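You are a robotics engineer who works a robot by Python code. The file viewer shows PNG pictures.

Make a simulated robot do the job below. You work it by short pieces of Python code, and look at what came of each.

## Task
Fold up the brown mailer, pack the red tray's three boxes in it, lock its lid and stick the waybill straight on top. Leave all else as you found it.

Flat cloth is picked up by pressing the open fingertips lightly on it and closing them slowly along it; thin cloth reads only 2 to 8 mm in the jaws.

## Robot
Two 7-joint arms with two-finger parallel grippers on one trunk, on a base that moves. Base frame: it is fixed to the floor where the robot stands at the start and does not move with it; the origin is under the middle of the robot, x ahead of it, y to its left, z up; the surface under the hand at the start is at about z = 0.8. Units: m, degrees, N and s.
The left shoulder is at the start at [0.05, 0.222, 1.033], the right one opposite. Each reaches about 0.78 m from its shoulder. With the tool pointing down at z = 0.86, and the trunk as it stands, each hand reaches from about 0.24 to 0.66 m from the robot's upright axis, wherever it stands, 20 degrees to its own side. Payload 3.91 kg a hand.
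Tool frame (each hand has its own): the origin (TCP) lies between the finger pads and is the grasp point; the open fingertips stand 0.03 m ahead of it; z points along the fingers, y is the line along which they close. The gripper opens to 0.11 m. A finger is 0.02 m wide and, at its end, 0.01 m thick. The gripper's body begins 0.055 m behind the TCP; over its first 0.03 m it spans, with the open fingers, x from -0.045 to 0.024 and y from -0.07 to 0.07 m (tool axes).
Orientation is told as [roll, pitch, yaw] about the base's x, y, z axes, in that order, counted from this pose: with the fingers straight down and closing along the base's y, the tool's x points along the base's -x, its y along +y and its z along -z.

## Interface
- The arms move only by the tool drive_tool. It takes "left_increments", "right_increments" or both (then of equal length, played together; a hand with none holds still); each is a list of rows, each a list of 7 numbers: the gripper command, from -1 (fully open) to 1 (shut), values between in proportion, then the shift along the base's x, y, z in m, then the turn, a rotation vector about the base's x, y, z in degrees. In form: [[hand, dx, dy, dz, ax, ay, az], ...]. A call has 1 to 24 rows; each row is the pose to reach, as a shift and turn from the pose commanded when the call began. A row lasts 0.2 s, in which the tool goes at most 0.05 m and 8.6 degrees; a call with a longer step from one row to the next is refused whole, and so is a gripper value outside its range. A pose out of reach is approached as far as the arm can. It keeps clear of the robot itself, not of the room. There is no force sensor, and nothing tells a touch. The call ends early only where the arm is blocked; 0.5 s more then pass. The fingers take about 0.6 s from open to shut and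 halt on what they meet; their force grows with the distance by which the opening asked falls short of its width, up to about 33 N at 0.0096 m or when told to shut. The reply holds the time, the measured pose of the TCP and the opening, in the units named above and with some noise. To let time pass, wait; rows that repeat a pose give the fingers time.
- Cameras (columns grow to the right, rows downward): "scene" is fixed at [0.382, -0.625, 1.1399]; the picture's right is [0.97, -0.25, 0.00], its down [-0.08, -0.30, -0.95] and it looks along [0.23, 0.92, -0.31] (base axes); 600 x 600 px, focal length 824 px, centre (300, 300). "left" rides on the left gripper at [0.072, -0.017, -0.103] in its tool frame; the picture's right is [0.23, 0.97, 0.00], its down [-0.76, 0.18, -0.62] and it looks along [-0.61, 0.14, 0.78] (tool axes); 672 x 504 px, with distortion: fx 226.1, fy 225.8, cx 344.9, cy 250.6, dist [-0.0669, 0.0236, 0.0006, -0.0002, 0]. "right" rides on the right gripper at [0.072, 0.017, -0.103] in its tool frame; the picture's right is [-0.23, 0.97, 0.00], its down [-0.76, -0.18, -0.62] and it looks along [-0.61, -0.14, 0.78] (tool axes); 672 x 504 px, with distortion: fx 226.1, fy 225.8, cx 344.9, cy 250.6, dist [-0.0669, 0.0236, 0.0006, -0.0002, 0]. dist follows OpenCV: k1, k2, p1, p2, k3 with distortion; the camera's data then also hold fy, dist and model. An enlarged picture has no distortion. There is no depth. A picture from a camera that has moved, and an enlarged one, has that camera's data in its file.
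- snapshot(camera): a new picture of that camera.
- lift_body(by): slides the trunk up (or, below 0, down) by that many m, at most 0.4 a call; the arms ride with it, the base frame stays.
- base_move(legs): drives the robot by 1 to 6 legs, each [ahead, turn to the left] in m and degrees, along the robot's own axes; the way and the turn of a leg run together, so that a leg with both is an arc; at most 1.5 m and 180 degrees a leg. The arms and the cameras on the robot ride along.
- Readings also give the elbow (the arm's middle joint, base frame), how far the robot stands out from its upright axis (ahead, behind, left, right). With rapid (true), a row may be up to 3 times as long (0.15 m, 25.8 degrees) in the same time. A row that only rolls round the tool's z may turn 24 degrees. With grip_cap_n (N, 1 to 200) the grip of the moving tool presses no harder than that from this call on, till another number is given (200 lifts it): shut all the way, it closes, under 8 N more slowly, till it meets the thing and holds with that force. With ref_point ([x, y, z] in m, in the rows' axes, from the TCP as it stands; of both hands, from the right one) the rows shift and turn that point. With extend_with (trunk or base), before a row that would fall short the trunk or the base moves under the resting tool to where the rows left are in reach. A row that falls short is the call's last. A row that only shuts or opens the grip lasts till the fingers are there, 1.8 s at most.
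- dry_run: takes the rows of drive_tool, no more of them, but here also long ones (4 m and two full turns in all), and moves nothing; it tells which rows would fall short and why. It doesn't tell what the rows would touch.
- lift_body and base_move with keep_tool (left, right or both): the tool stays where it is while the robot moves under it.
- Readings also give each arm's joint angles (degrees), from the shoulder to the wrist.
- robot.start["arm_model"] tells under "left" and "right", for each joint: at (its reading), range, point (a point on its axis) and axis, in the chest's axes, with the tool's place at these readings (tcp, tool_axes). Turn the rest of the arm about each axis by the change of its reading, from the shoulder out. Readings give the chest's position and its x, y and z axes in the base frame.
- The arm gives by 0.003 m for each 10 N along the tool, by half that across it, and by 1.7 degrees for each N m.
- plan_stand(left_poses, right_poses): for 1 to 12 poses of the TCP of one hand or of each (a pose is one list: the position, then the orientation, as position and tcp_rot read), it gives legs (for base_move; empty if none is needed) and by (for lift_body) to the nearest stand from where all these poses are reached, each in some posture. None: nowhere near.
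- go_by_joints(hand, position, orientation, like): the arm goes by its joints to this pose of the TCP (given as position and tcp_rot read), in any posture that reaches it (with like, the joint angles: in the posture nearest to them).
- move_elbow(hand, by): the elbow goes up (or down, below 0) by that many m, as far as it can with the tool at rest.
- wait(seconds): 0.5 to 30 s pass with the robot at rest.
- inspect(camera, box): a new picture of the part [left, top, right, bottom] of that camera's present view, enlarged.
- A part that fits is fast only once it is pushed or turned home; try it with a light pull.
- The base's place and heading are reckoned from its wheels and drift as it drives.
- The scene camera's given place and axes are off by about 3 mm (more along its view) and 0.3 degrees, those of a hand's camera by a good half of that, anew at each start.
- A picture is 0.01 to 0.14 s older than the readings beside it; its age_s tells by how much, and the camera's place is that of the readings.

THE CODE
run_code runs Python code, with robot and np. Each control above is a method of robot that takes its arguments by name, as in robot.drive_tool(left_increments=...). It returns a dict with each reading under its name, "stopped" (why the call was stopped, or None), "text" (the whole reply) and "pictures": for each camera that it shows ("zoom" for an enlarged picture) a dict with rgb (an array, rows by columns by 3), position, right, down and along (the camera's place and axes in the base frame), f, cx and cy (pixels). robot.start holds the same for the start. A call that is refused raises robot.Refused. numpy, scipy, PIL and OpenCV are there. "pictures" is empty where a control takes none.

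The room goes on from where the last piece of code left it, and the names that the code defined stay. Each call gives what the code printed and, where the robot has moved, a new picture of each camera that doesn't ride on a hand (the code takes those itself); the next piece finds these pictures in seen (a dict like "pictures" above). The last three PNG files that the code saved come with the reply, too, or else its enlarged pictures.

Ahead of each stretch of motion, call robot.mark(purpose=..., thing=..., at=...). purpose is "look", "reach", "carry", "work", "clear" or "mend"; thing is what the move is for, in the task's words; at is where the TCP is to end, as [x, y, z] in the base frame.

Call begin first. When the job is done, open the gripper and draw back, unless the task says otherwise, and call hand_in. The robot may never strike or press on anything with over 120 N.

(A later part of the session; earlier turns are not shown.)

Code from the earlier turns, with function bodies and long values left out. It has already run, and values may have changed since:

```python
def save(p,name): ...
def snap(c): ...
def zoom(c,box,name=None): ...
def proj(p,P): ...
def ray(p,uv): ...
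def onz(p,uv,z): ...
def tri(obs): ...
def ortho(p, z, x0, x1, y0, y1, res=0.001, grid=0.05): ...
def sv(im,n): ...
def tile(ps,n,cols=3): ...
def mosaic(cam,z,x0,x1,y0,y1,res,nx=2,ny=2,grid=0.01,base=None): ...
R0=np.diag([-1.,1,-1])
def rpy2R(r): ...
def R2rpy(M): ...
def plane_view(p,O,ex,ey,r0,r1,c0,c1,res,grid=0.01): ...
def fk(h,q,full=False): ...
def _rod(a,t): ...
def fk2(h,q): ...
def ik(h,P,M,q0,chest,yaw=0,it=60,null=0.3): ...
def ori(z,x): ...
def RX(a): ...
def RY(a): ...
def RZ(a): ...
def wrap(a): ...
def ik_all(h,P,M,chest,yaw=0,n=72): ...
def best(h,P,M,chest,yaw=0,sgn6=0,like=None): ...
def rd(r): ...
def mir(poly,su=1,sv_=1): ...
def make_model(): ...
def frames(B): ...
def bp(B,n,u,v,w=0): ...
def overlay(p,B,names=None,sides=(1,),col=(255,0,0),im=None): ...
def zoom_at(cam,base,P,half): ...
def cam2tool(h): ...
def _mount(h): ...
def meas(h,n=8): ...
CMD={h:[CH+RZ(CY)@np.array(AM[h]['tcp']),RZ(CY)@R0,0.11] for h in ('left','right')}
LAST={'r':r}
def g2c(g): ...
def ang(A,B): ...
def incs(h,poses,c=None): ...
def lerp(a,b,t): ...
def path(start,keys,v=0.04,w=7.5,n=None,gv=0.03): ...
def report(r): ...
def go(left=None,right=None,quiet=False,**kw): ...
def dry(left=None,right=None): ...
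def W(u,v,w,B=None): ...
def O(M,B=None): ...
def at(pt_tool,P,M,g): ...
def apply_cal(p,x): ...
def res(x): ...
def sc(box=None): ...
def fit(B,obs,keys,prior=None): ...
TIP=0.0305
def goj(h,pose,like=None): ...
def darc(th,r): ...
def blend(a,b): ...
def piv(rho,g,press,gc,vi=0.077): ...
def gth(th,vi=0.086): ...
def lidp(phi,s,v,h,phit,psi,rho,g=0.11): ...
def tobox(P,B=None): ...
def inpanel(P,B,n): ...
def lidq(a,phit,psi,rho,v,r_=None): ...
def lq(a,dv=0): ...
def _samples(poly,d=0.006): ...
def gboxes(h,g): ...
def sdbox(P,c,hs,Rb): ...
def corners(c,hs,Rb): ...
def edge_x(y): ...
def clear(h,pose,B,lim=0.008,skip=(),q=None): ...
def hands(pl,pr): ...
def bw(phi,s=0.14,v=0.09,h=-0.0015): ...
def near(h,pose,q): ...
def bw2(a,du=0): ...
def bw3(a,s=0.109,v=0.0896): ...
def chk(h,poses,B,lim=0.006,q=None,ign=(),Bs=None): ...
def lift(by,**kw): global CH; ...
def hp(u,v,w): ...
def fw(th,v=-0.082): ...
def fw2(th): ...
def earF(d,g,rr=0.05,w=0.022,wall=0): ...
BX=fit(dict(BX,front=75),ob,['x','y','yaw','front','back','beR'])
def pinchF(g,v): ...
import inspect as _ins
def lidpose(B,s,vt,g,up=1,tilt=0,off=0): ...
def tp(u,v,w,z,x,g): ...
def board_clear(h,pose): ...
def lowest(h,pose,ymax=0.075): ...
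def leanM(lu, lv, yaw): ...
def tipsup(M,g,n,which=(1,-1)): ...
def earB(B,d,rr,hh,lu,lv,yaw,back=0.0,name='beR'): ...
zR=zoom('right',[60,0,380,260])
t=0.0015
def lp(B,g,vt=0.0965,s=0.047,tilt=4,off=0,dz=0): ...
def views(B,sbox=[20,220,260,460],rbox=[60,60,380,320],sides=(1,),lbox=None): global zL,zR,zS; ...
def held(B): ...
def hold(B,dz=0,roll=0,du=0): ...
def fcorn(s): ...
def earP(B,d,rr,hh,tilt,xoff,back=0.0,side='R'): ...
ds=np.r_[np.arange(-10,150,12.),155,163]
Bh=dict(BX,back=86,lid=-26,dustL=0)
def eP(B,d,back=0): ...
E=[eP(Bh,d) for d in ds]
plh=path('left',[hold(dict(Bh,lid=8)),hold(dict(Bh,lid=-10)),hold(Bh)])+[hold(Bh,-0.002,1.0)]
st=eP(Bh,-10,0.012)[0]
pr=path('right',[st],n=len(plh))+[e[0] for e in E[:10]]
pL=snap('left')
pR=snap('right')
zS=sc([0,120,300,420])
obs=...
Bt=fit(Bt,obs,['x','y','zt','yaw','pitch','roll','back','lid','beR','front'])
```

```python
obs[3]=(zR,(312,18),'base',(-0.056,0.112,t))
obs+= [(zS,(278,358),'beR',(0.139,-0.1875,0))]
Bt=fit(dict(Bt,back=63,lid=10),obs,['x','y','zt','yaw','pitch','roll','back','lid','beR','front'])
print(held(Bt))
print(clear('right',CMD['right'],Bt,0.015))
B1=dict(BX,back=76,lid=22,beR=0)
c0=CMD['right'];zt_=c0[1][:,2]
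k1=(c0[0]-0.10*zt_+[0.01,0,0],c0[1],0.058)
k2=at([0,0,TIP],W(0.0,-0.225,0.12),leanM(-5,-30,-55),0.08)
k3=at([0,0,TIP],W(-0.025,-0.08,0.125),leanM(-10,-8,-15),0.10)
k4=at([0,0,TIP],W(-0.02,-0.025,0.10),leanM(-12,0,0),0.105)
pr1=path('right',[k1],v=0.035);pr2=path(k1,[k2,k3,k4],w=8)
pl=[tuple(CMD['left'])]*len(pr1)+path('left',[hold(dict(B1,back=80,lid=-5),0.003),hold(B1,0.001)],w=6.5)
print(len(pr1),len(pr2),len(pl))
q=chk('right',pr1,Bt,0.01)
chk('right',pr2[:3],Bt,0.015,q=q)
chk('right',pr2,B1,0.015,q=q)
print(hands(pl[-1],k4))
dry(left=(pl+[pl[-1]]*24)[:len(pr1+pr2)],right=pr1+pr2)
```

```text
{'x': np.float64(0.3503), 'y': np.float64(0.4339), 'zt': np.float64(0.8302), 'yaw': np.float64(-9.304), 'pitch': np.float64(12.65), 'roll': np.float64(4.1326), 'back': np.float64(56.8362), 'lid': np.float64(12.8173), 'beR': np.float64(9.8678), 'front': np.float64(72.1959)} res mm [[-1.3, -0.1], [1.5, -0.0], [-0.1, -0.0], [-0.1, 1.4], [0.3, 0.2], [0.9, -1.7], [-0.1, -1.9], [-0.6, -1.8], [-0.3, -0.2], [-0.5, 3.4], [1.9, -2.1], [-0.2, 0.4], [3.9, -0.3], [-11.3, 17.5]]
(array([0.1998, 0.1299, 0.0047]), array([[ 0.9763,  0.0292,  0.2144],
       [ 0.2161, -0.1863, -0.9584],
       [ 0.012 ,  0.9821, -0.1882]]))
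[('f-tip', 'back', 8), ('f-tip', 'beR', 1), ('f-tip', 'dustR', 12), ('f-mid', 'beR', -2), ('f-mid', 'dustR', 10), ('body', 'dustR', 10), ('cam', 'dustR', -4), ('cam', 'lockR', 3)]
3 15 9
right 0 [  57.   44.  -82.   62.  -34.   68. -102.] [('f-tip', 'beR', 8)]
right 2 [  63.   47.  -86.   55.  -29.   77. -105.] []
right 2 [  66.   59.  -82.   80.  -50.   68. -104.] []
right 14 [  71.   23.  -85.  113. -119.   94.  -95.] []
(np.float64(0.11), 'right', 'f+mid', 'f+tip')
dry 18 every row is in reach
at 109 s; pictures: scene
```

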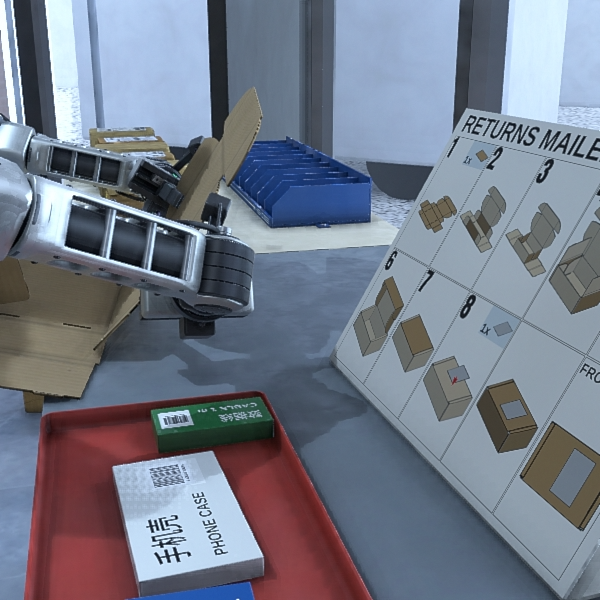

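```python
robot.mark(purpose='mend',thing="the mailer (set it flat again and hold its base)",at=list(map(float,k4[0])))
r=go(left=pl,right=pr1+pr2)
BX.update(B1)
pS=sc();pL=snap('left');pR=snap('right');zS=sc([0,200,260,460])
tile([overlay(pL,BX),overlay(pR,BX),overlay(zS,BX),zS],'w.png',2)
```

```text
NOTE ["left joints allow a turn about the tool's z of: [250.0, -110.0]", "right joints allow a turn about the tool's z of: [280.0, -90.0]"]
t 113.1 stopped: None
  left [0.506  0.5278 0.924 ] [-134.4, 84.0, -40.3] gap 0.003 dP mm [ 0.2 -0.8  1. ] dR [-0.8  0.5 -0.1] q [ 30  30 -34  64 138 -74  74]
  right [0.3949 0.3717 0.929 ] [0.1, -12.0, 2.0] gap 0.1053 dP mm [-0.8  0.3 -0.3] dR [ 0.1  0.  -0.1] q [  83   24  -98  114 -112   82  -90]
  chest [0.0149, 0.4108, 1.1909]
at 113 s; pictures: scene, w.png
```

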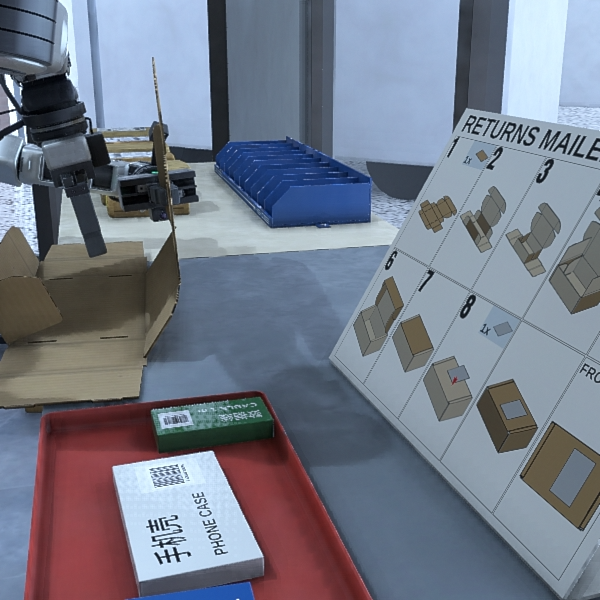

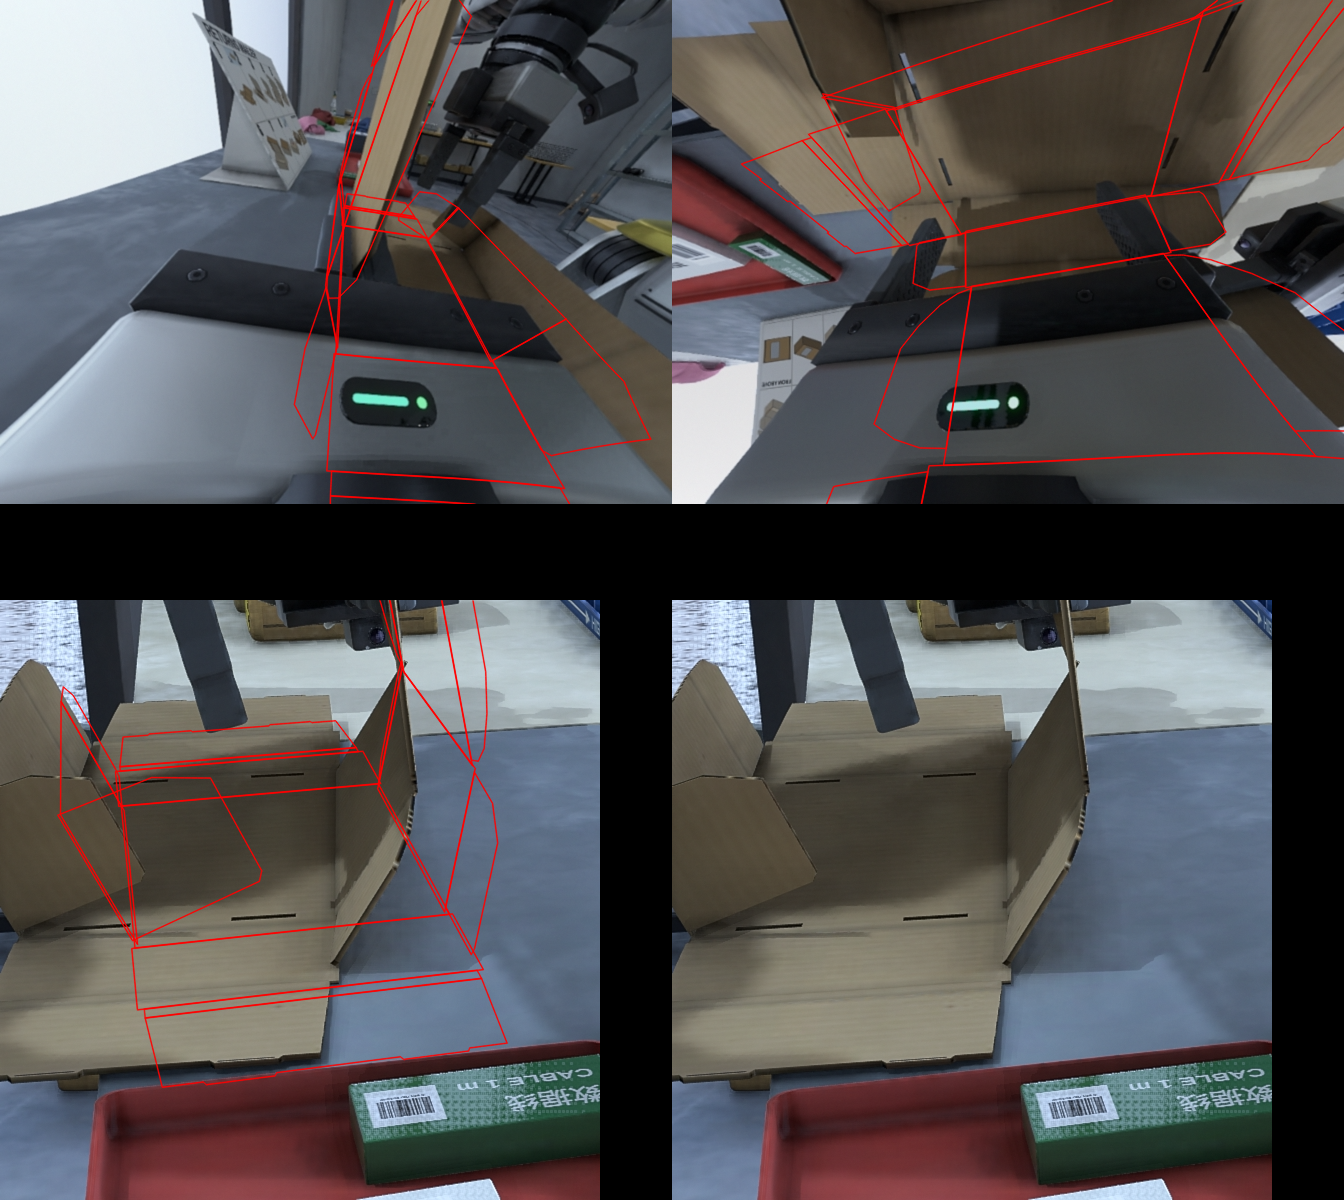

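```python
obs=[(zS,(232,317),'base',(0.026,-0.112,t)),(zS,(296,314),'base',(0.056,-0.112,t)),(zS,(64,329),'base',(-0.056,-0.112,t)),(zS,(130,325),'base',(-0.026,-0.112,t)),
 (zS,(251,176),'base',(0.026,0.112,t)),(zS,(304,173),'base',(0.056,0.112,t)),(zS,(114,182),'base',(-0.056,0.112,t)),
 (zS,(339,377),'outR',(0.0795,-0.2015,t)),(zS,(321,451),'inR',(0.0725,-0.2875,t)),(zS,(121,103),'inL',(-0.0725,0.2875,t)),(zS,(330,96),'inL',(0.0725,0.2875,t)),
 (zS,(334,364),'beR',(0.085,-0.1875,0)),(zS,(398,266),'beR',(0.139,-0.1875,0)),(zS,(415,192),'back',(0.156,-0.1155,0)),(zS,(403,68),'back',(0.156,0.1155,0)),
 (zS,(143,277),'feR',(-0.085,-0.1875,0)),(pS,(154,57),'flap',(0.389,-0.119,0)),
 (pR,(230,53),'base',(-0.056,-0.112,t)),(pR,(247,98),'base',(-0.026,-0.112,t)),(pR,(270,158),'base',(0.026,-0.112,t)),(pR,(279,184),'base',(0.056,-0.112,t)),
 (pR,(566,8),'base',(-0.056,0.112,t)),(pR,(534,72),'base',(-0.026,0.112,t)),(pR,(504,139),'base',(0.026,0.112,t)),(pR,(492,168),'base',(0.056,0.112,t))]
Bt=fit(dict(BX,x=0.38,yaw=-5,pitch=0,roll=1),obs,['x','y','zt','yaw','pitch','roll','back','lid','beR','front'])
print(held(Bt))
for n,pt in (('inR',(0.0725,-0.2875,-t)),('inL',(0.0725,0.2875,-t)),('base',(0.078,0,-t)),('base',(-0.078,0,-t))): print(n,bp(Bt,n,*pt))
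tile([overlay(pL,Bt),overlay(pR,Bt),overlay(zS,Bt),zoom('left',[280,150,440,290])],'w.png',2)
```

```text
{'x': np.float64(0.3824), 'y': np.float64(0.4134), 'zt': np.float64(0.806), 'yaw': np.float64(-5.7862), 'pitch': np.float64(-0.3584), 'roll': np.float64(2.3592), 'back': np.float64(57.0458), 'lid': np.float64(36.7412), 'beR': np.float64(1.9763), 'front': np.float64(71.168)} res mm [[1.3, -0.9], [-0.8, -1.3], [2.0, -1.6], [-0.4, -1.6], [2.5, -0.3], [0.2, -0.1], [2.6, 0.4], [0.5, 2.1], [0.6, 6.8], [0.7, -0.2], [2.6, -2.2], [2.9, -2.9], [-0.5, -0.0], [0.0, -1.5], [0.2, -0.5], [3.4, -0.8], [0.1, 21.5], [0.5, -2.3], [0.4, 0.0], [-1.5, -0.5], [-1.2, -0.5], [-1.2, -3.2], [0.3, -4.1], [-0.5, -1.2], [-1.0, -1.1]]
(array([0.2006, 0.1316, 0.0055]), array([[ 0.9961, -0.0066,  0.088 ],
       [ 0.0854, -0.1777, -0.9804],
       [ 0.0221,  0.9841, -0.1765]]))
inR [0.4256 0.1204 0.7946]
inL [0.4834 0.692  0.8182]
base [0.46   0.4056 0.8064]
base [0.3048 0.4214 0.8055]
at 113 s; pictures: w.png
```

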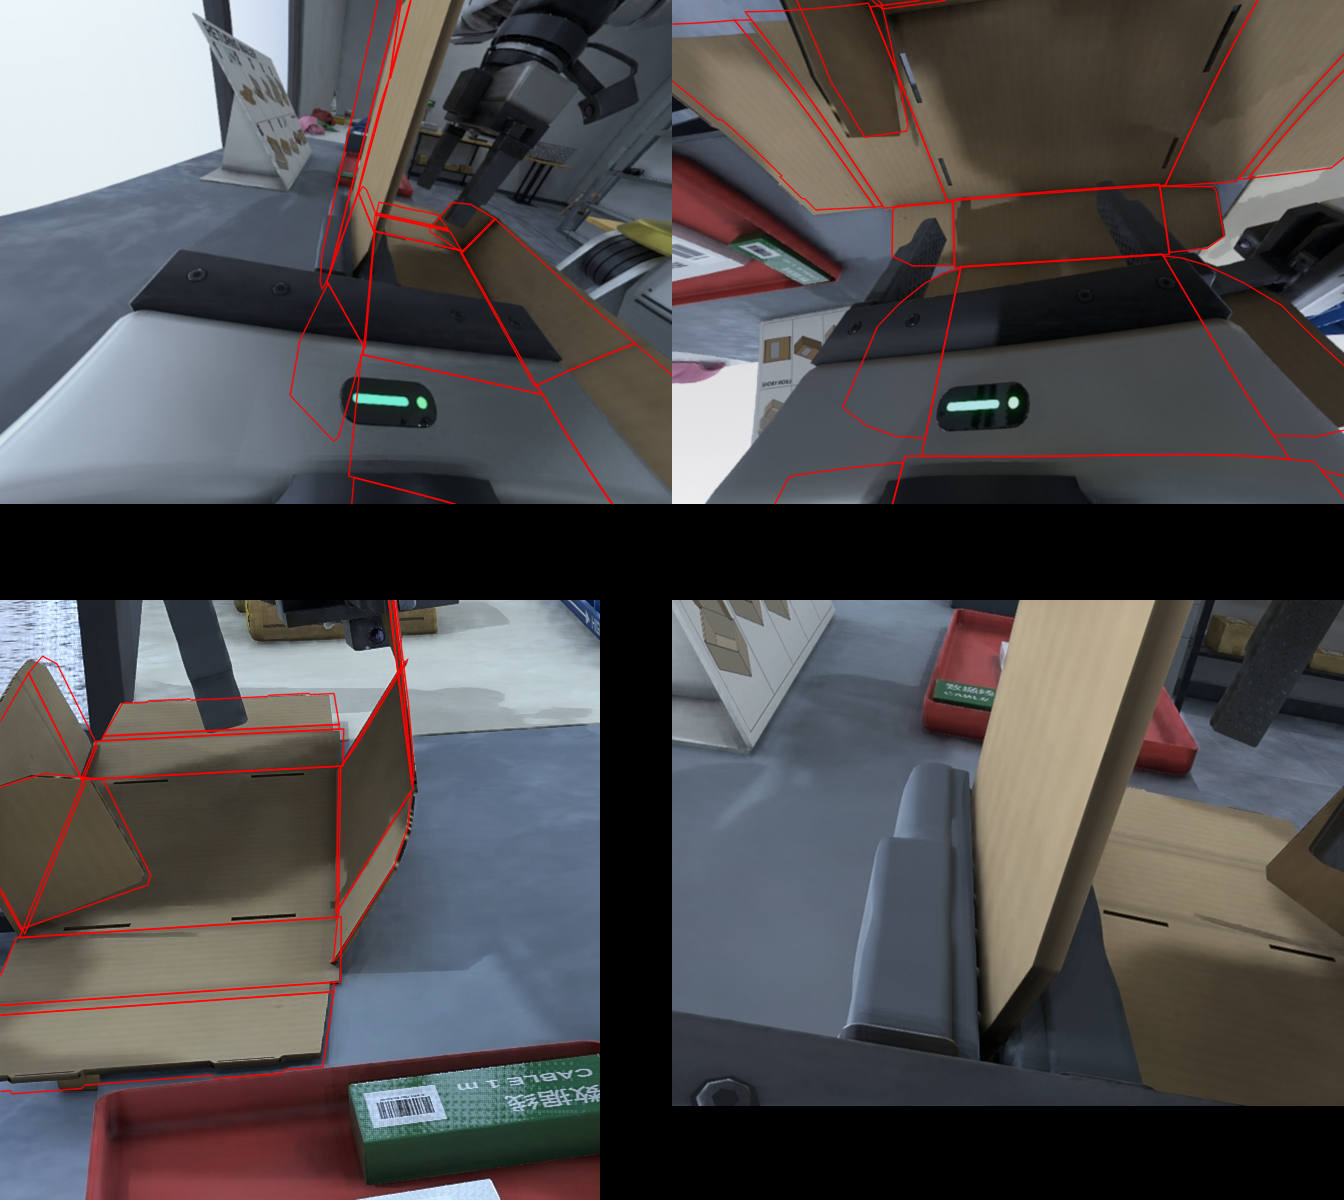

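```python
HL2=held(Bt)
zz=np.array([0.088,-1,-0.04]);HL3=(np.array([0.2006,0.1305,0.001]),ori(zz,(1,0,0)))
def hold(B,H,dz=0):
    Rl,tl=frames(B)['lid'];return (tl+Rl@H[0]+[0,0,dz],Rl@H[1],0.0)
BX.update(x=Bt['x'],y=Bt['y'],yaw=Bt['yaw'],back=60,lid=34,beR=0,front=70)
def pressR(w,u=0.005,v=-0.02): return at([0,0,TIP],W(u,v,w),leanM(-10,0,0),0.105)
pr=path('right',[pressR(0.04),pressR(0.012)],v=0.03)+[pressR(0.003),pressR(-0.0025)]
pl=path('left',[hold(BX,HL2,0.001)],n=3)
q=chk('right',pr,BX,0.008,ign=(('f','base'),('f','table')))
Bs=[dict(BX,back=b_,lid=l_) for b_,l_ in zip(np.interp(np.arange(1,12),[0,6,11],[60,82,85]),np.linspace(34,-45,12)[1:])]
pl2=[lerp(hold(b_,HL2,0.001),hold(b_,HL3,0.001),min(1,(i+1)/5)) for i,b_ in enumerate(Bs)]
chk('left',pl2,BX,0.005,ign=(('f','lid'),('f','dustL'),('body','dustL')),Bs=Bs)
Bx=dict(BX,back=85,lid=-70);print(clear('left',hold(Bx,HL3),Bx,0.005),near('left',hold(Bx,HL3),np.array([34,31,-39,62,139,-70,130])))
print([hands(p_,pr[-1])[0] for p_ in pl2[::3]],[clear('right',pr[-1],b_,0.01,q=q)[-1] for b_ in Bs[::3]])
print([round(ang(a_[1],b_[1]),1) for a_,b_ in zip([pl[-1]]+pl2,pl2)])
```

```text
right 5 [  69.   17. -101.  103. -125.   80.  -82.] []
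left 10 [ 35.  27. -36.  55. 135. -81. 128.] []
[('f+tip', 'lid', -2), ('f+tip', 'dustL', -1), ('f+mid', 'dustL', -1), ('f+root', 'dustL', 1), ('f-tip', 'lid', -2), ('f-tip', 'dustL', -2), ('f-mid', 'dustL', -4), ('f-root', 'dustL', -1)] [ 41.1371  28.3092 -47.6597  48.2434 142.2588 -79.5807 146.7805]
[np.float64(0.108), np.float64(0.103), np.float64(0.102), np.float64(0.11)] [('f-tip', 'table', -4), ('f-tip', 'table', -4), ('f-tip', 'table', -4), ('f-tip', 'table', -4)]
[np.float64(3.9), np.float64(3.9), np.float64(3.9), np.float64(3.9), np.float64(3.9), np.float64(3.5), np.float64(6.6), np.float64(6.6), np.float64(6.6), np.float64(6.6), np.float64(6.6)]
at 113 s; pictures: none, as the robot has not moved
```

```python
robot.mark(purpose='work',thing="the mailer's lid (bend it back, base held down)",at=list(map(float,pl2[-1][0])))
plA=pl+[pl[-1]]*(len(pr)-len(pl))+path(pl[-1],pl2,w=7)
r=go(left=plA,right=pr)
BX.update(back=85,lid=-45)
pS=sc();pL=snap('left');pR=snap('right');zS=sc([0,120,340,460])
tile([overlay(pL,BX),overlay(pR,BX),overlay(zS,BX),zS],'w.png',2)
```

```text
NOTE ["left joints allow a turn about the tool's z of: [300.0, -50.0]", "right joints allow a turn about the tool's z of: [290.0, -100.0]"]
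t 116.5 stopped: None
  left [0.5157 0.5331 0.9094] [93.2, 40.9, -177.0] gap 0.0024 dP mm [2.5 1.8 0.3] dR [-0.9 -0.9  1.4] q [ 37  30 -42  55 142 -78 124]
  right [0.3797 0.3934 0.8337] [0.0, -10.1, -5.8] gap 0.1052 dP mm [-0.3 -0.2  6.7] dR [-0.  -0.1 -0. ] q [  73   16 -104  104 -122   78  -80]
  chest [0.0144, 0.4104, 1.1903]
at 117 s; pictures: scene, w.png
```

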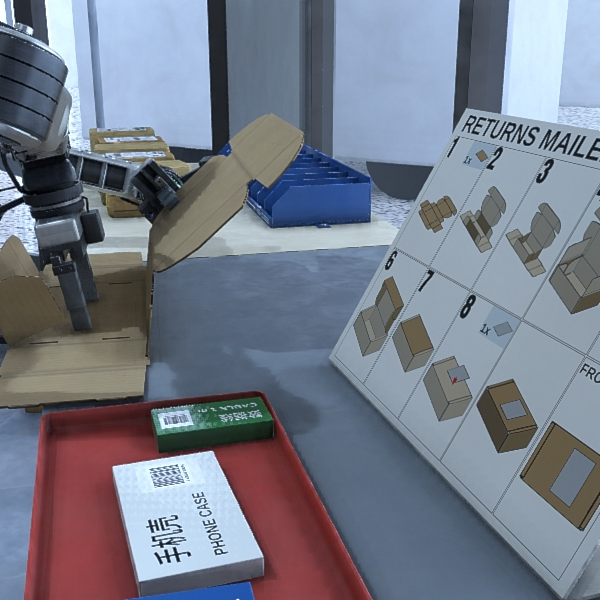

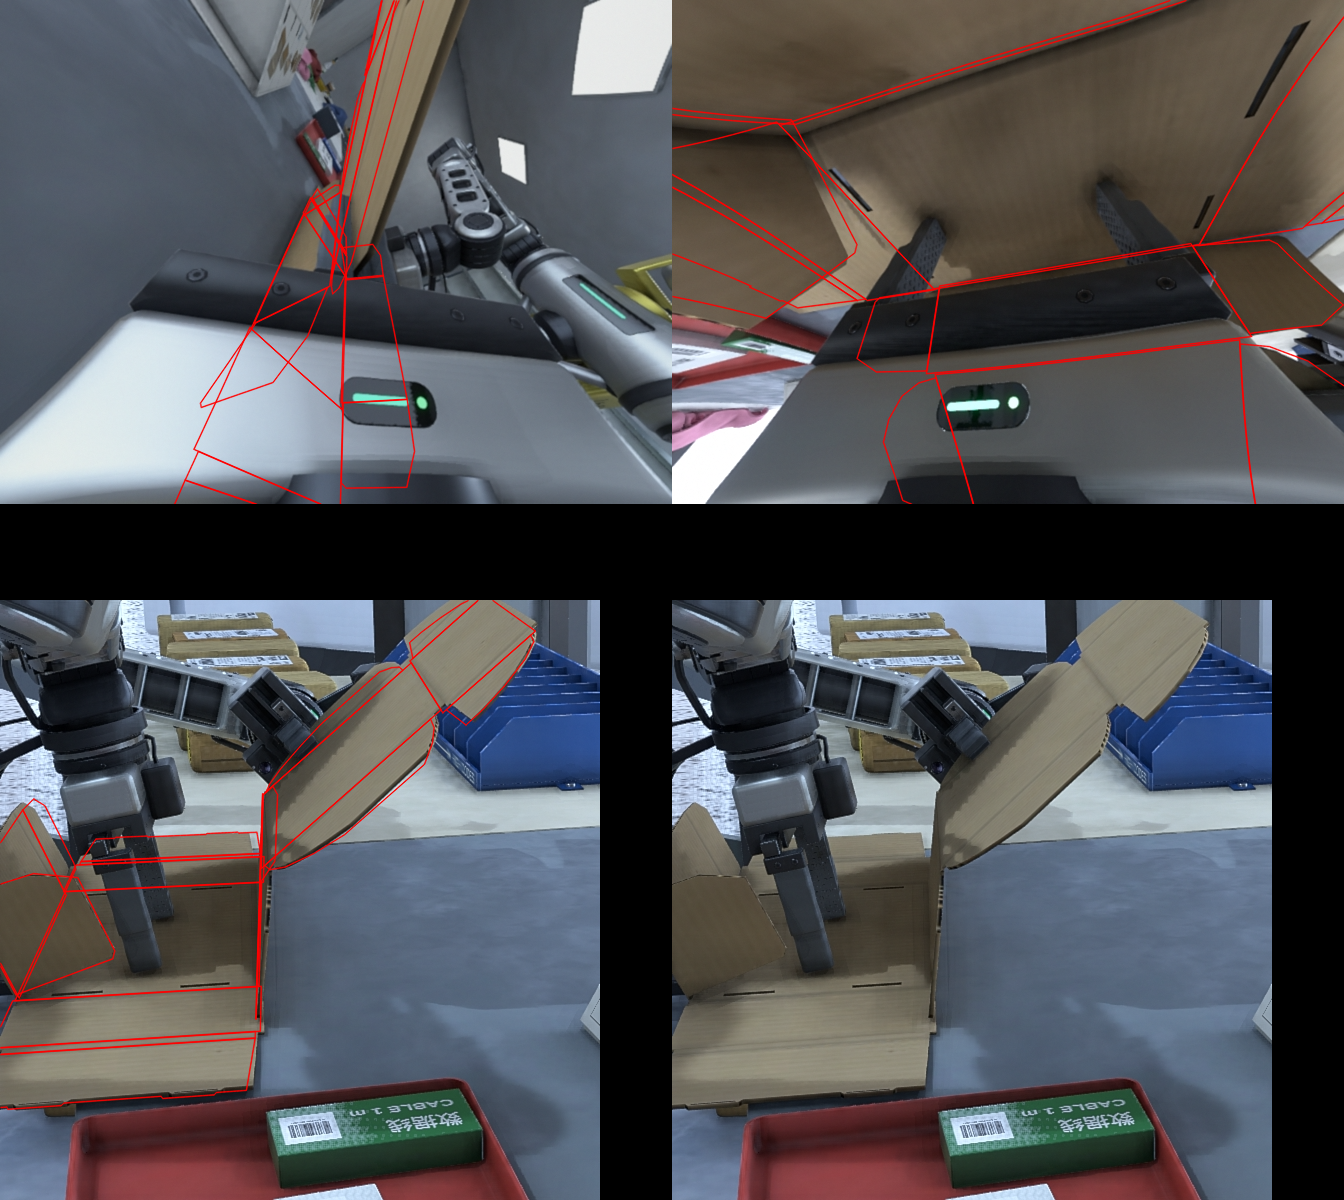

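```python
def hg(B,g,dv=0,dz=0.002):
    P,M,_=hold(B,HL3,dz);return (P+RZ(B['yaw'])@np.array([0,dv,0]),M,g)
Bq=dict(BX,back=71,lid=-18,dustL=15,beL=-10)
preL=earP(Bq,-10,0.047,0.036,72,0.01,0.016,'L')[0];preL=(preL[0]+RZ(BX['yaw'])@np.array([0,0.035,0.003]),preL[1],0.0)
pl=path('left',[hg(dict(BX,lid=-60),0)],w=6)
pl+=[pl[-1]]
pl+=path(pl[-1],[hg(dict(BX,back=76,lid=-35),0.04),hg(dict(Bq,lid=-22),0.07,0.03),hg(Bq,0.06,0.105)],w=7)
n1=len(pl)
pl+=path(pl[-1],[preL])
print(len(pl),n1,tobox(preL[0]))
chk('left',pl[n1-3:],Bq,0.006)
robot.mark(purpose='reach',thing="the mailer's left back ear",at=list(map(float,preL[0])))
r=go(left=pl)
BX.update(Bq)
pS=sc();pL=snap('left');pR=snap('right');zS=sc([0,60,400,460])
tile([overlay(pL,BX),overlay(pR,BX),overlay(zS,BX),zS],'w.png',2)
```

```text
14 10 [0.1267 0.2209 0.0358]
3 no IK
4 no IK
5 no IK
6 no IK
NOTE ['left hand out of reach, approached as far as the arm can: row 11 (row 11: the arm is stretched; short by 0.009 m and 3.0 degrees)', "left joints allow a turn about the tool's z of: [270.0, -70.0]"]
t 119.2 stopped: None
  left [0.5327 0.6315 0.9018] [89.7, 55.8, 176.8] gap 0.0455 dP mm [ 2.1 11.  66.5] dR [-14.8  16.2  10.9] q [  55   23  -42   10  133 -108   96]
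  right [0.3797 0.3934 0.8337] [0.0, -10.1, -5.8] gap 0.1052 dP mm [-0.3 -0.2  6.7] dR [-0.  -0.1 -0. ] q [  73   16 -104  104 -122   78  -80]
  chest [0.0142, 0.4101, 1.1903]
at 119 s; pictures: scene, w.png
```

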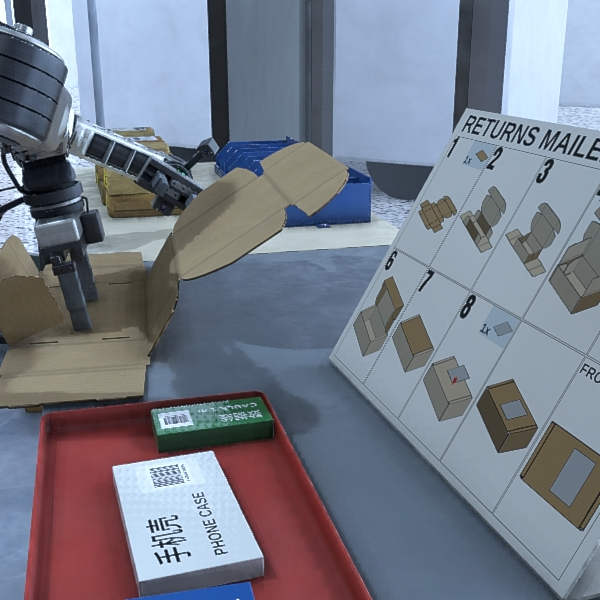

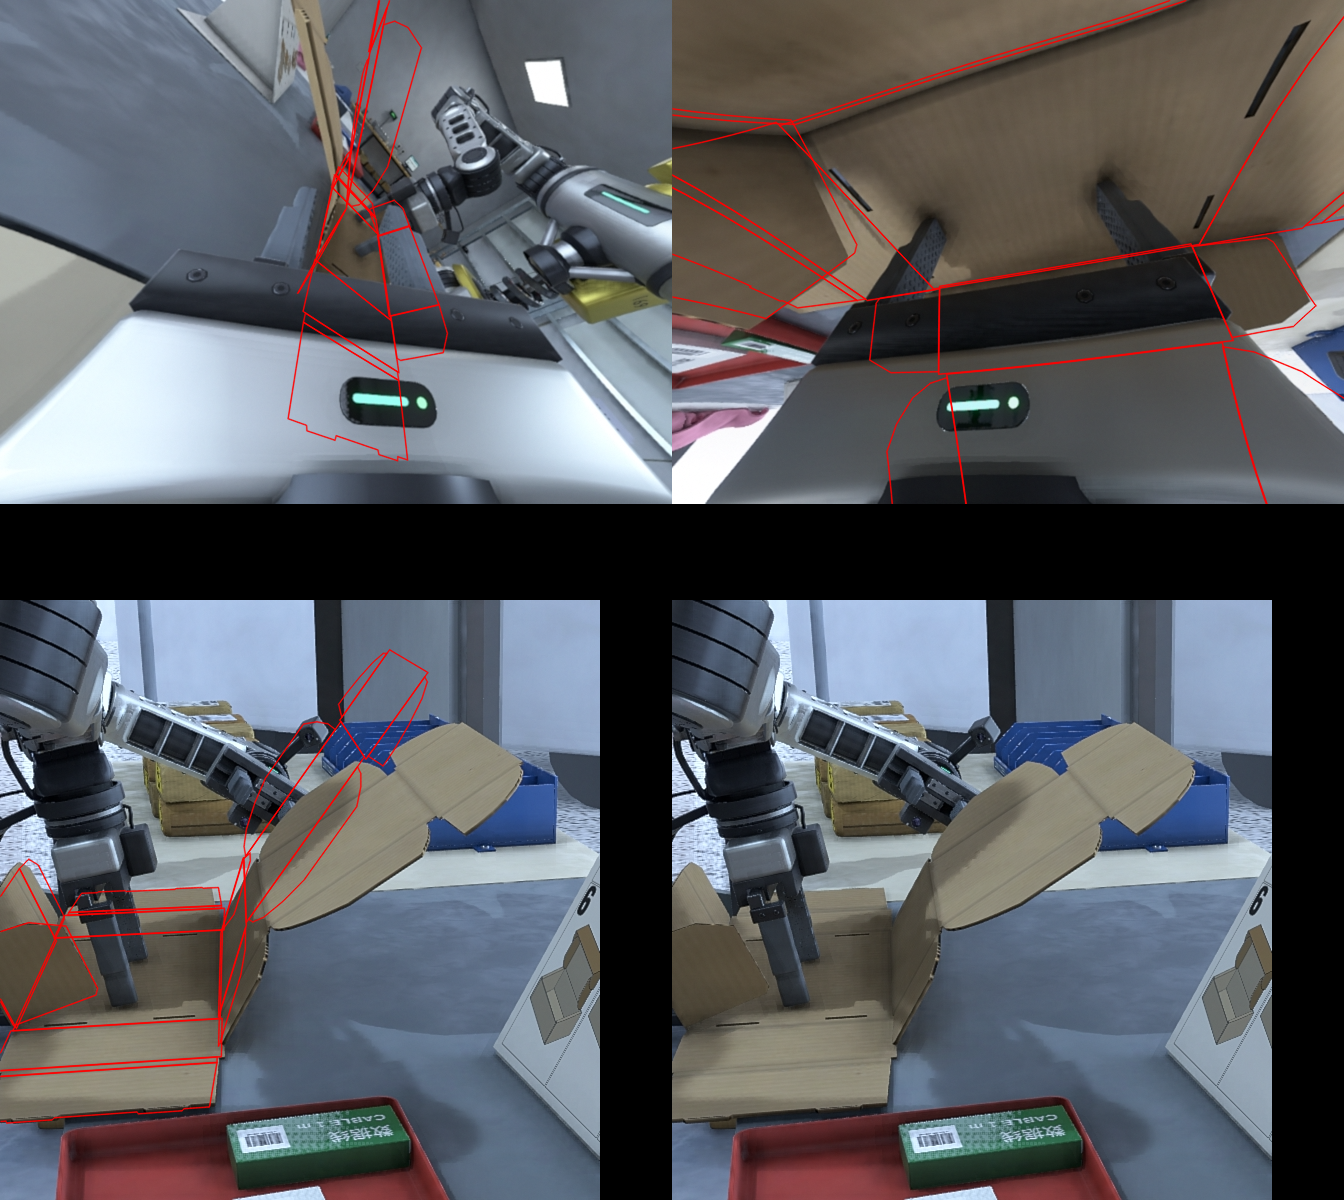

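```python
def sync(h,r=None):
    r=r or LAST['r'];CMD[h]=[np.array(r[h+'_position']),rpy2R(r[h+'_tcp_rot']),r[h+'_finger_gap']]
sync('left')
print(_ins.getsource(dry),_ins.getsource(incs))
obs=[(zS,(270,329),'back',(0.156,-0.1155,0)),(zS,(259,259),'back',(0.156,0.1155,0)),(zS,(521,160),'flap',(0.389,-0.119,0)),(zS,(466,233),'lockR',(0.322,-0.191,0)),(zS,(224,446),'beR',(0.085,-0.1875,0)),
 (zS,(154,417),'base',(0.026,-0.112,t)),(zS,(195,416),'base',(0.056,-0.112,t)),(zS,(46,424),'base',(-0.056,-0.112,t)),(zS,(225,457),'outR',(0.0795,-0.2015,t)),(zS,(210,505),'inR',(0.0725,-0.2875,t)),(zS,(216,290),'inL',(0.0725,0.2875,t)),
 (pR,(637,21),'base',(-0.056,0.112,t)),(pR,(577,116),'base',(-0.026,0.112,t)),(pR,(541,195),'base',(0.026,0.112,t)),(pR,(524,228),'base',(0.056,0.112,t)),(pR,(158,170),'base',(-0.056,-0.112,t)),(pR,(198,210),'base',(-0.026,-0.112,t)),
 (pR,(596,240),'beL',(0.085,0.1875,0)),(pR,(643,306),'beL',(0.139,0.1875,0)),(zS,(362,162),'dustL',(0.287,0.18,0))]
Bt=fit(dict(BX,back=56,lid=-28),obs,['x','y','yaw','back','lid','beR','beL','dustL'])
tile([overlay(pL,Bt),overlay(pR,Bt),overlay(zS,Bt)],'w.png',2)
```

```text
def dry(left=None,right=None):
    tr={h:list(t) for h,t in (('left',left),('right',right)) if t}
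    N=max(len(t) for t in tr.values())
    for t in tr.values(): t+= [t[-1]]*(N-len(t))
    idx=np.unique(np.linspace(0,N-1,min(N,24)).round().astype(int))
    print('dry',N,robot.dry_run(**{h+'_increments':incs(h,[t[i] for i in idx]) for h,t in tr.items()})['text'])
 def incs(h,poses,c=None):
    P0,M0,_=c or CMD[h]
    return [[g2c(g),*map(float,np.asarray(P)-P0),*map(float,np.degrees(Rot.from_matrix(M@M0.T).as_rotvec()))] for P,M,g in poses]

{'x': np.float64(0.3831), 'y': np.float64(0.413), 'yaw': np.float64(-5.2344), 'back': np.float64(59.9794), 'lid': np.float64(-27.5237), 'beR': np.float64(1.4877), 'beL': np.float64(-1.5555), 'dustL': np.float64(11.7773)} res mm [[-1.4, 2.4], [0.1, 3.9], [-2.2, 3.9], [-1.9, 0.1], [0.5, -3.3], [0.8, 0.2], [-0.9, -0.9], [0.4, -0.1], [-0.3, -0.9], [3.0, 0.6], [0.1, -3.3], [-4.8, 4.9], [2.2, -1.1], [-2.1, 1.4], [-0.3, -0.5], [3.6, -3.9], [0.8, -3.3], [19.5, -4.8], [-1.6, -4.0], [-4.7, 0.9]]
at 119 s; pictures: w.png
```

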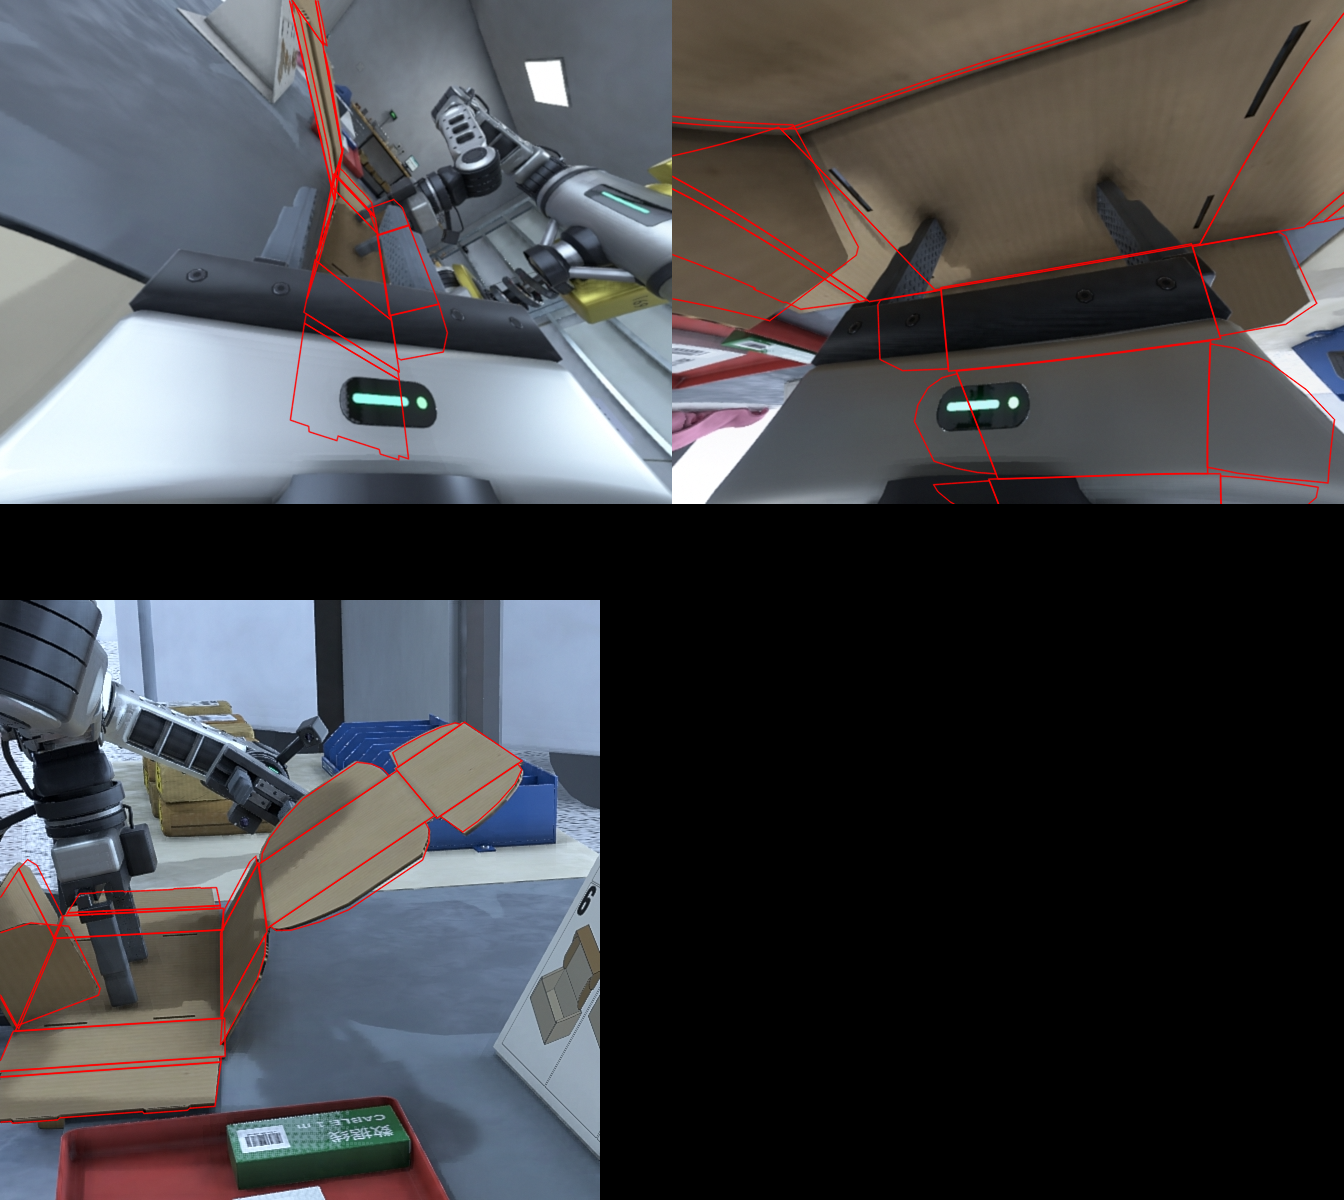

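```python
BX.update(Bt)
_go0=go
def go(left=None,right=None,quiet=False,**kw):
    tr={h:list(t_) for h,t_ in (('left',left),('right',right)) if t_}
    N=max(len(t_) for t_ in tr.values())
    for t_ in tr.values(): t_+= [t_[-1]]*(N-len(t_))
    idx=np.unique(np.linspace(0,N-1,min(N,24)).round().astype(int))
    tx=robot.dry_run(**{h+'_increments':incs(h,[t_[i] for i in idx]) for h,t_ in tr.items()})['text']
    if 'every row is in reach' not in tx: raise RuntimeError(tx)
    r=_go0(left,right,quiet,**kw)
    if 'out of reach' in r['text']: print('!!! SHORT: resync needed')
    return r
def earQ(B,d,rr,hh,tilt,lean,g,yo=0,back=0.0,side='L'):
    name='be'+side;sg=-1 if side=='R' else 1
    b=dict(B);b[name]=d;Fm=frames(b);Re,te=Fm[name]
    c=Re@np.array([0.078+hh,sg*(0.1155+rr),-0.0015])+te;n=Re[:,2]
    M=O(RZ(sg*yo)@RY(lean)@RX(-sg*tilt)@RZ(90*sg)@R0)
    k=((fcorn(sg)@M.T)@n).max()
    return at([0,sg*g/2,TIP],c-n*(k+back),M,g),b
tab=np.array([
# d  back  rr   hh   tilt lean g    yo
 [-4, 60, .052,.036, 58, 10, 0.0, 8],
 [15, 65, .052,.035, 60, 10, 0.015, 6],
 [35, 69, .052,.034, 62, 11, 0.04, 4],
 [55, 70, .05,.033, 64, 12, 0.06, 2],
 [75, 69, .05,.032, 66, 13, 0.075, 0],
 [90, 66, .05,.032, 68, 13, 0.08, 0],
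 [105,66, .048,.032, 70, 13, 0.072, 0],
 [120,72, .046,.033, 72, 11, 0.052, 0],
 [135,80, .043,.034, 74, 8, 0.036, 0],
 [150,85, .04,.035, 75, 4, 0.023, 0],
 [165,88, .038,.036, 75, 2, 0.012, 0]])
E=[earQ(dict(BX,back=b_),d,rr,hh,ti,le,g,yo) for d,b_,rr,hh,ti,le,g,yo in tab]
for e in E: print(tobox(e[0][0]+e[0][1]@[0,e[0][2]/2,TIP]).round(3),tobox(e[0][0]+e[0][1]@[0,-e[0][2]/2,TIP]).round(3))
st=earQ(BX,-4,.052,.036,58,10,0.0,8,0.014)[0]
pre=(st[0]+RZ(BX['yaw'])@np.array([0,0.035,0.012]),st[1],0.0)
pl0=path('left',[pre,st])
q=chk('left',pl0,BX,0.006)
chk('left',[e[0] for e in E],BX,0.006,q=q,Bs=[e[1] for e in E])
print('wall left leaning')
chk('left',[e[0] for e in E[:8]],BX,0.004,q=q,Bs=[dict(e[1],back=60) for e in E],ign=(('f+','be'),))
print([hands(e[0],CMD['right'])[0] for e in E])
```

```text
[0.111 0.166 0.024] [0.111 0.166 0.024]
[0.093 0.169 0.033] [0.107 0.171 0.031]
[0.073 0.166 0.04 ] [0.112 0.168 0.032]
[0.057 0.154 0.044] [0.116 0.156 0.032]
[0.046 0.137 0.048] [0.119 0.137 0.031]
[0.045 0.121 0.051] [0.123 0.121 0.033]
[0.048 0.107 0.05 ] [0.118 0.107 0.034]
[0.049 0.096 0.046] [0.1   0.096 0.036]
[0.052 0.087 0.041] [0.087 0.087 0.036]
[0.059 0.082 0.038] [0.082 0.082 0.037]
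[0.067 0.079 0.038] [0.079 0.079 0.037]
left 4 [ 50.  36. -56.  43. 127. -84.  89.] [('f+tip', 'beL', 6)]
left 6 [ 48.  36. -59.  51. 123. -74.  90.] [('f+mid', 'beL', 2)]
left 0 [ 46.  39. -57.  58. 122. -73.  93.] [('f+tip', 'beL', -4), ('f+mid', 'beL', -4), ('f-tip', 'beL', 2), ('f-mid', 'beL', 0)]
left 1 [ 45.  41. -57.  59. 124. -75.  91.] [('f+tip', 'beL', 0), ('f+mid', 'beL', -1)]
left 2 [ 45.  41. -57.  59. 126. -77.  90.] [('f+tip', 'beL', 1)]
left 3 [ 44.  39. -57.  58. 127. -79.  90.] [('f+tip', 'beL', 2)]
left 4 [ 44.  37. -57.  58. 128. -80.  90.] [('f+tip', 'beL', 1)]
left 5 [ 44.  36. -57.  58. 129. -78.  91.] [('f+tip', 'beL', 0)]
left 6 [ 42.  35. -56.  59. 130. -77.  90.] [('f+tip', 'beL', 2)]
left 7 [ 40.  36. -55.  63. 131. -74.  88.] [('f+tip', 'beL', 1)]
left 8 [ 38.  36. -55.  64. 132. -72.  84.] [('f+tip', 'beL', 2), ('f-tip', 'back', 1), ('f-tip', 'beL', 2), ('f-mid', 'back', 1), ('f-mid', 'beL', 1), ('cam', 'dustL', 2)]
left 9 [ 37.  36. -55.  65. 133. -70.  80.] [('f+tip', 'beL', 0), ('f-tip', 'back', -1), ('f-tip', 'beL', 2), ('f-mid', 'back', -1), ('f-mid', 'beL', -1), ('cam', 'dustL', -1)]
left 10 [ 37.  35. -55.  65. 133. -70.  78.] [('f+tip', 'beL', 1), ('f-tip', 'back', -1), ('f-tip', 'beL', 2), ('f-mid', 'back', -1), ('f-mid', 'beL', -1), ('cam', 'dustL', -4)]
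wall left leaning
left 0 [ 46.  39. -57.  58. 122. -73.  93.] [('f-tip', 'beL', 2), ('f-mid', 'beL', 0)]
left 7 [ 40.  36. -55.  63. 131. -74.  88.] [('f-tip', 'back', -4), ('f-tip', 'beL', -4), ('f-mid', 'back', 0), ('f-mid', 'beL', -1)]
[np.float64(0.146), np.float64(0.139), np.float64(0.126), np.float64(0.108), np.float64(0.089), np.float64(0.074), np.float64(0.064), np.float64(0.056), np.float64(0.052), np.float64(0.053), np.float64(0.057)]
at 119 s; pictures: none, as the robot has not moved
```

```python
tab[7,4]=74;tab[8,4]=78;tab[9,4]=80;tab[10,4]=81
tab[7:,3]=[.035,.038,.041,.042];tab[9:,2]=[.038,.035]
E=[earQ(dict(BX,back=b_),d,rr,hh,ti,le,g,yo) for d,b_,rr,hh,ti,le,g,yo in tab]
Bc=dict(BX,back=88,beL=175)
Rw,tw=frames(Bc)['back']
fin=at([0,0,TIP],Rw@np.array([0.078+0.042,0.081,0.001])+tw,E[-1][0][1],0.0)
chk('left',[e[0] for e in E[6:]]+[fin],BX,0.006,q=np.array([42,35,-56,59,130,-77,90]),Bs=[e[1] for e in E[6:]]+[Bc],ign=(('f','b'),))
pl=pl0+[e[0] for e in E]+[fin,fin]
print(len(pl),max(ang(a_[1],b_[1]) for a_,b_ in zip(pl,pl[1:])))
robot.mark(purpose='work',thing="the mailer's left back ear",at=list(map(float,fin[0])))
r=go(left=pl)
BX.update(Bc)
pS=sc();pL=snap('left');pR=snap('right');zS=sc([0,60,400,460])
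tile([overlay(pL,BX),overlay(pR,BX),overlay(zS,BX),zS],'w.png',2)
```

```text
left 5 [ 38.  33. -56.  59. 140. -73.  73.] []
20 6.48070574856344
NOTE ["left joints allow a turn about the tool's z of: [250.0, -100.0]"]
t 123.6 stopped: None
  left [0.4712 0.5192 0.8489] [12.8, 80.7, 97.2] gap 0.0066 dP mm [-0.3  2.7  1.1] dR [ 0.1  0.  -0.2] q [ 34  30 -45  59 130 -77  76]
  right [0.38   0.3934 0.8337] [0.0, -10.2, -6.2] gap 0.1052 dP mm [-0.  -0.2  6.7] dR [-0.  -0.2 -0.4] q [  73   16 -104  104 -122   78  -80]
  chest [0.0149, 0.4103, 1.1896]
at 124 s; pictures: scene, w.png
```

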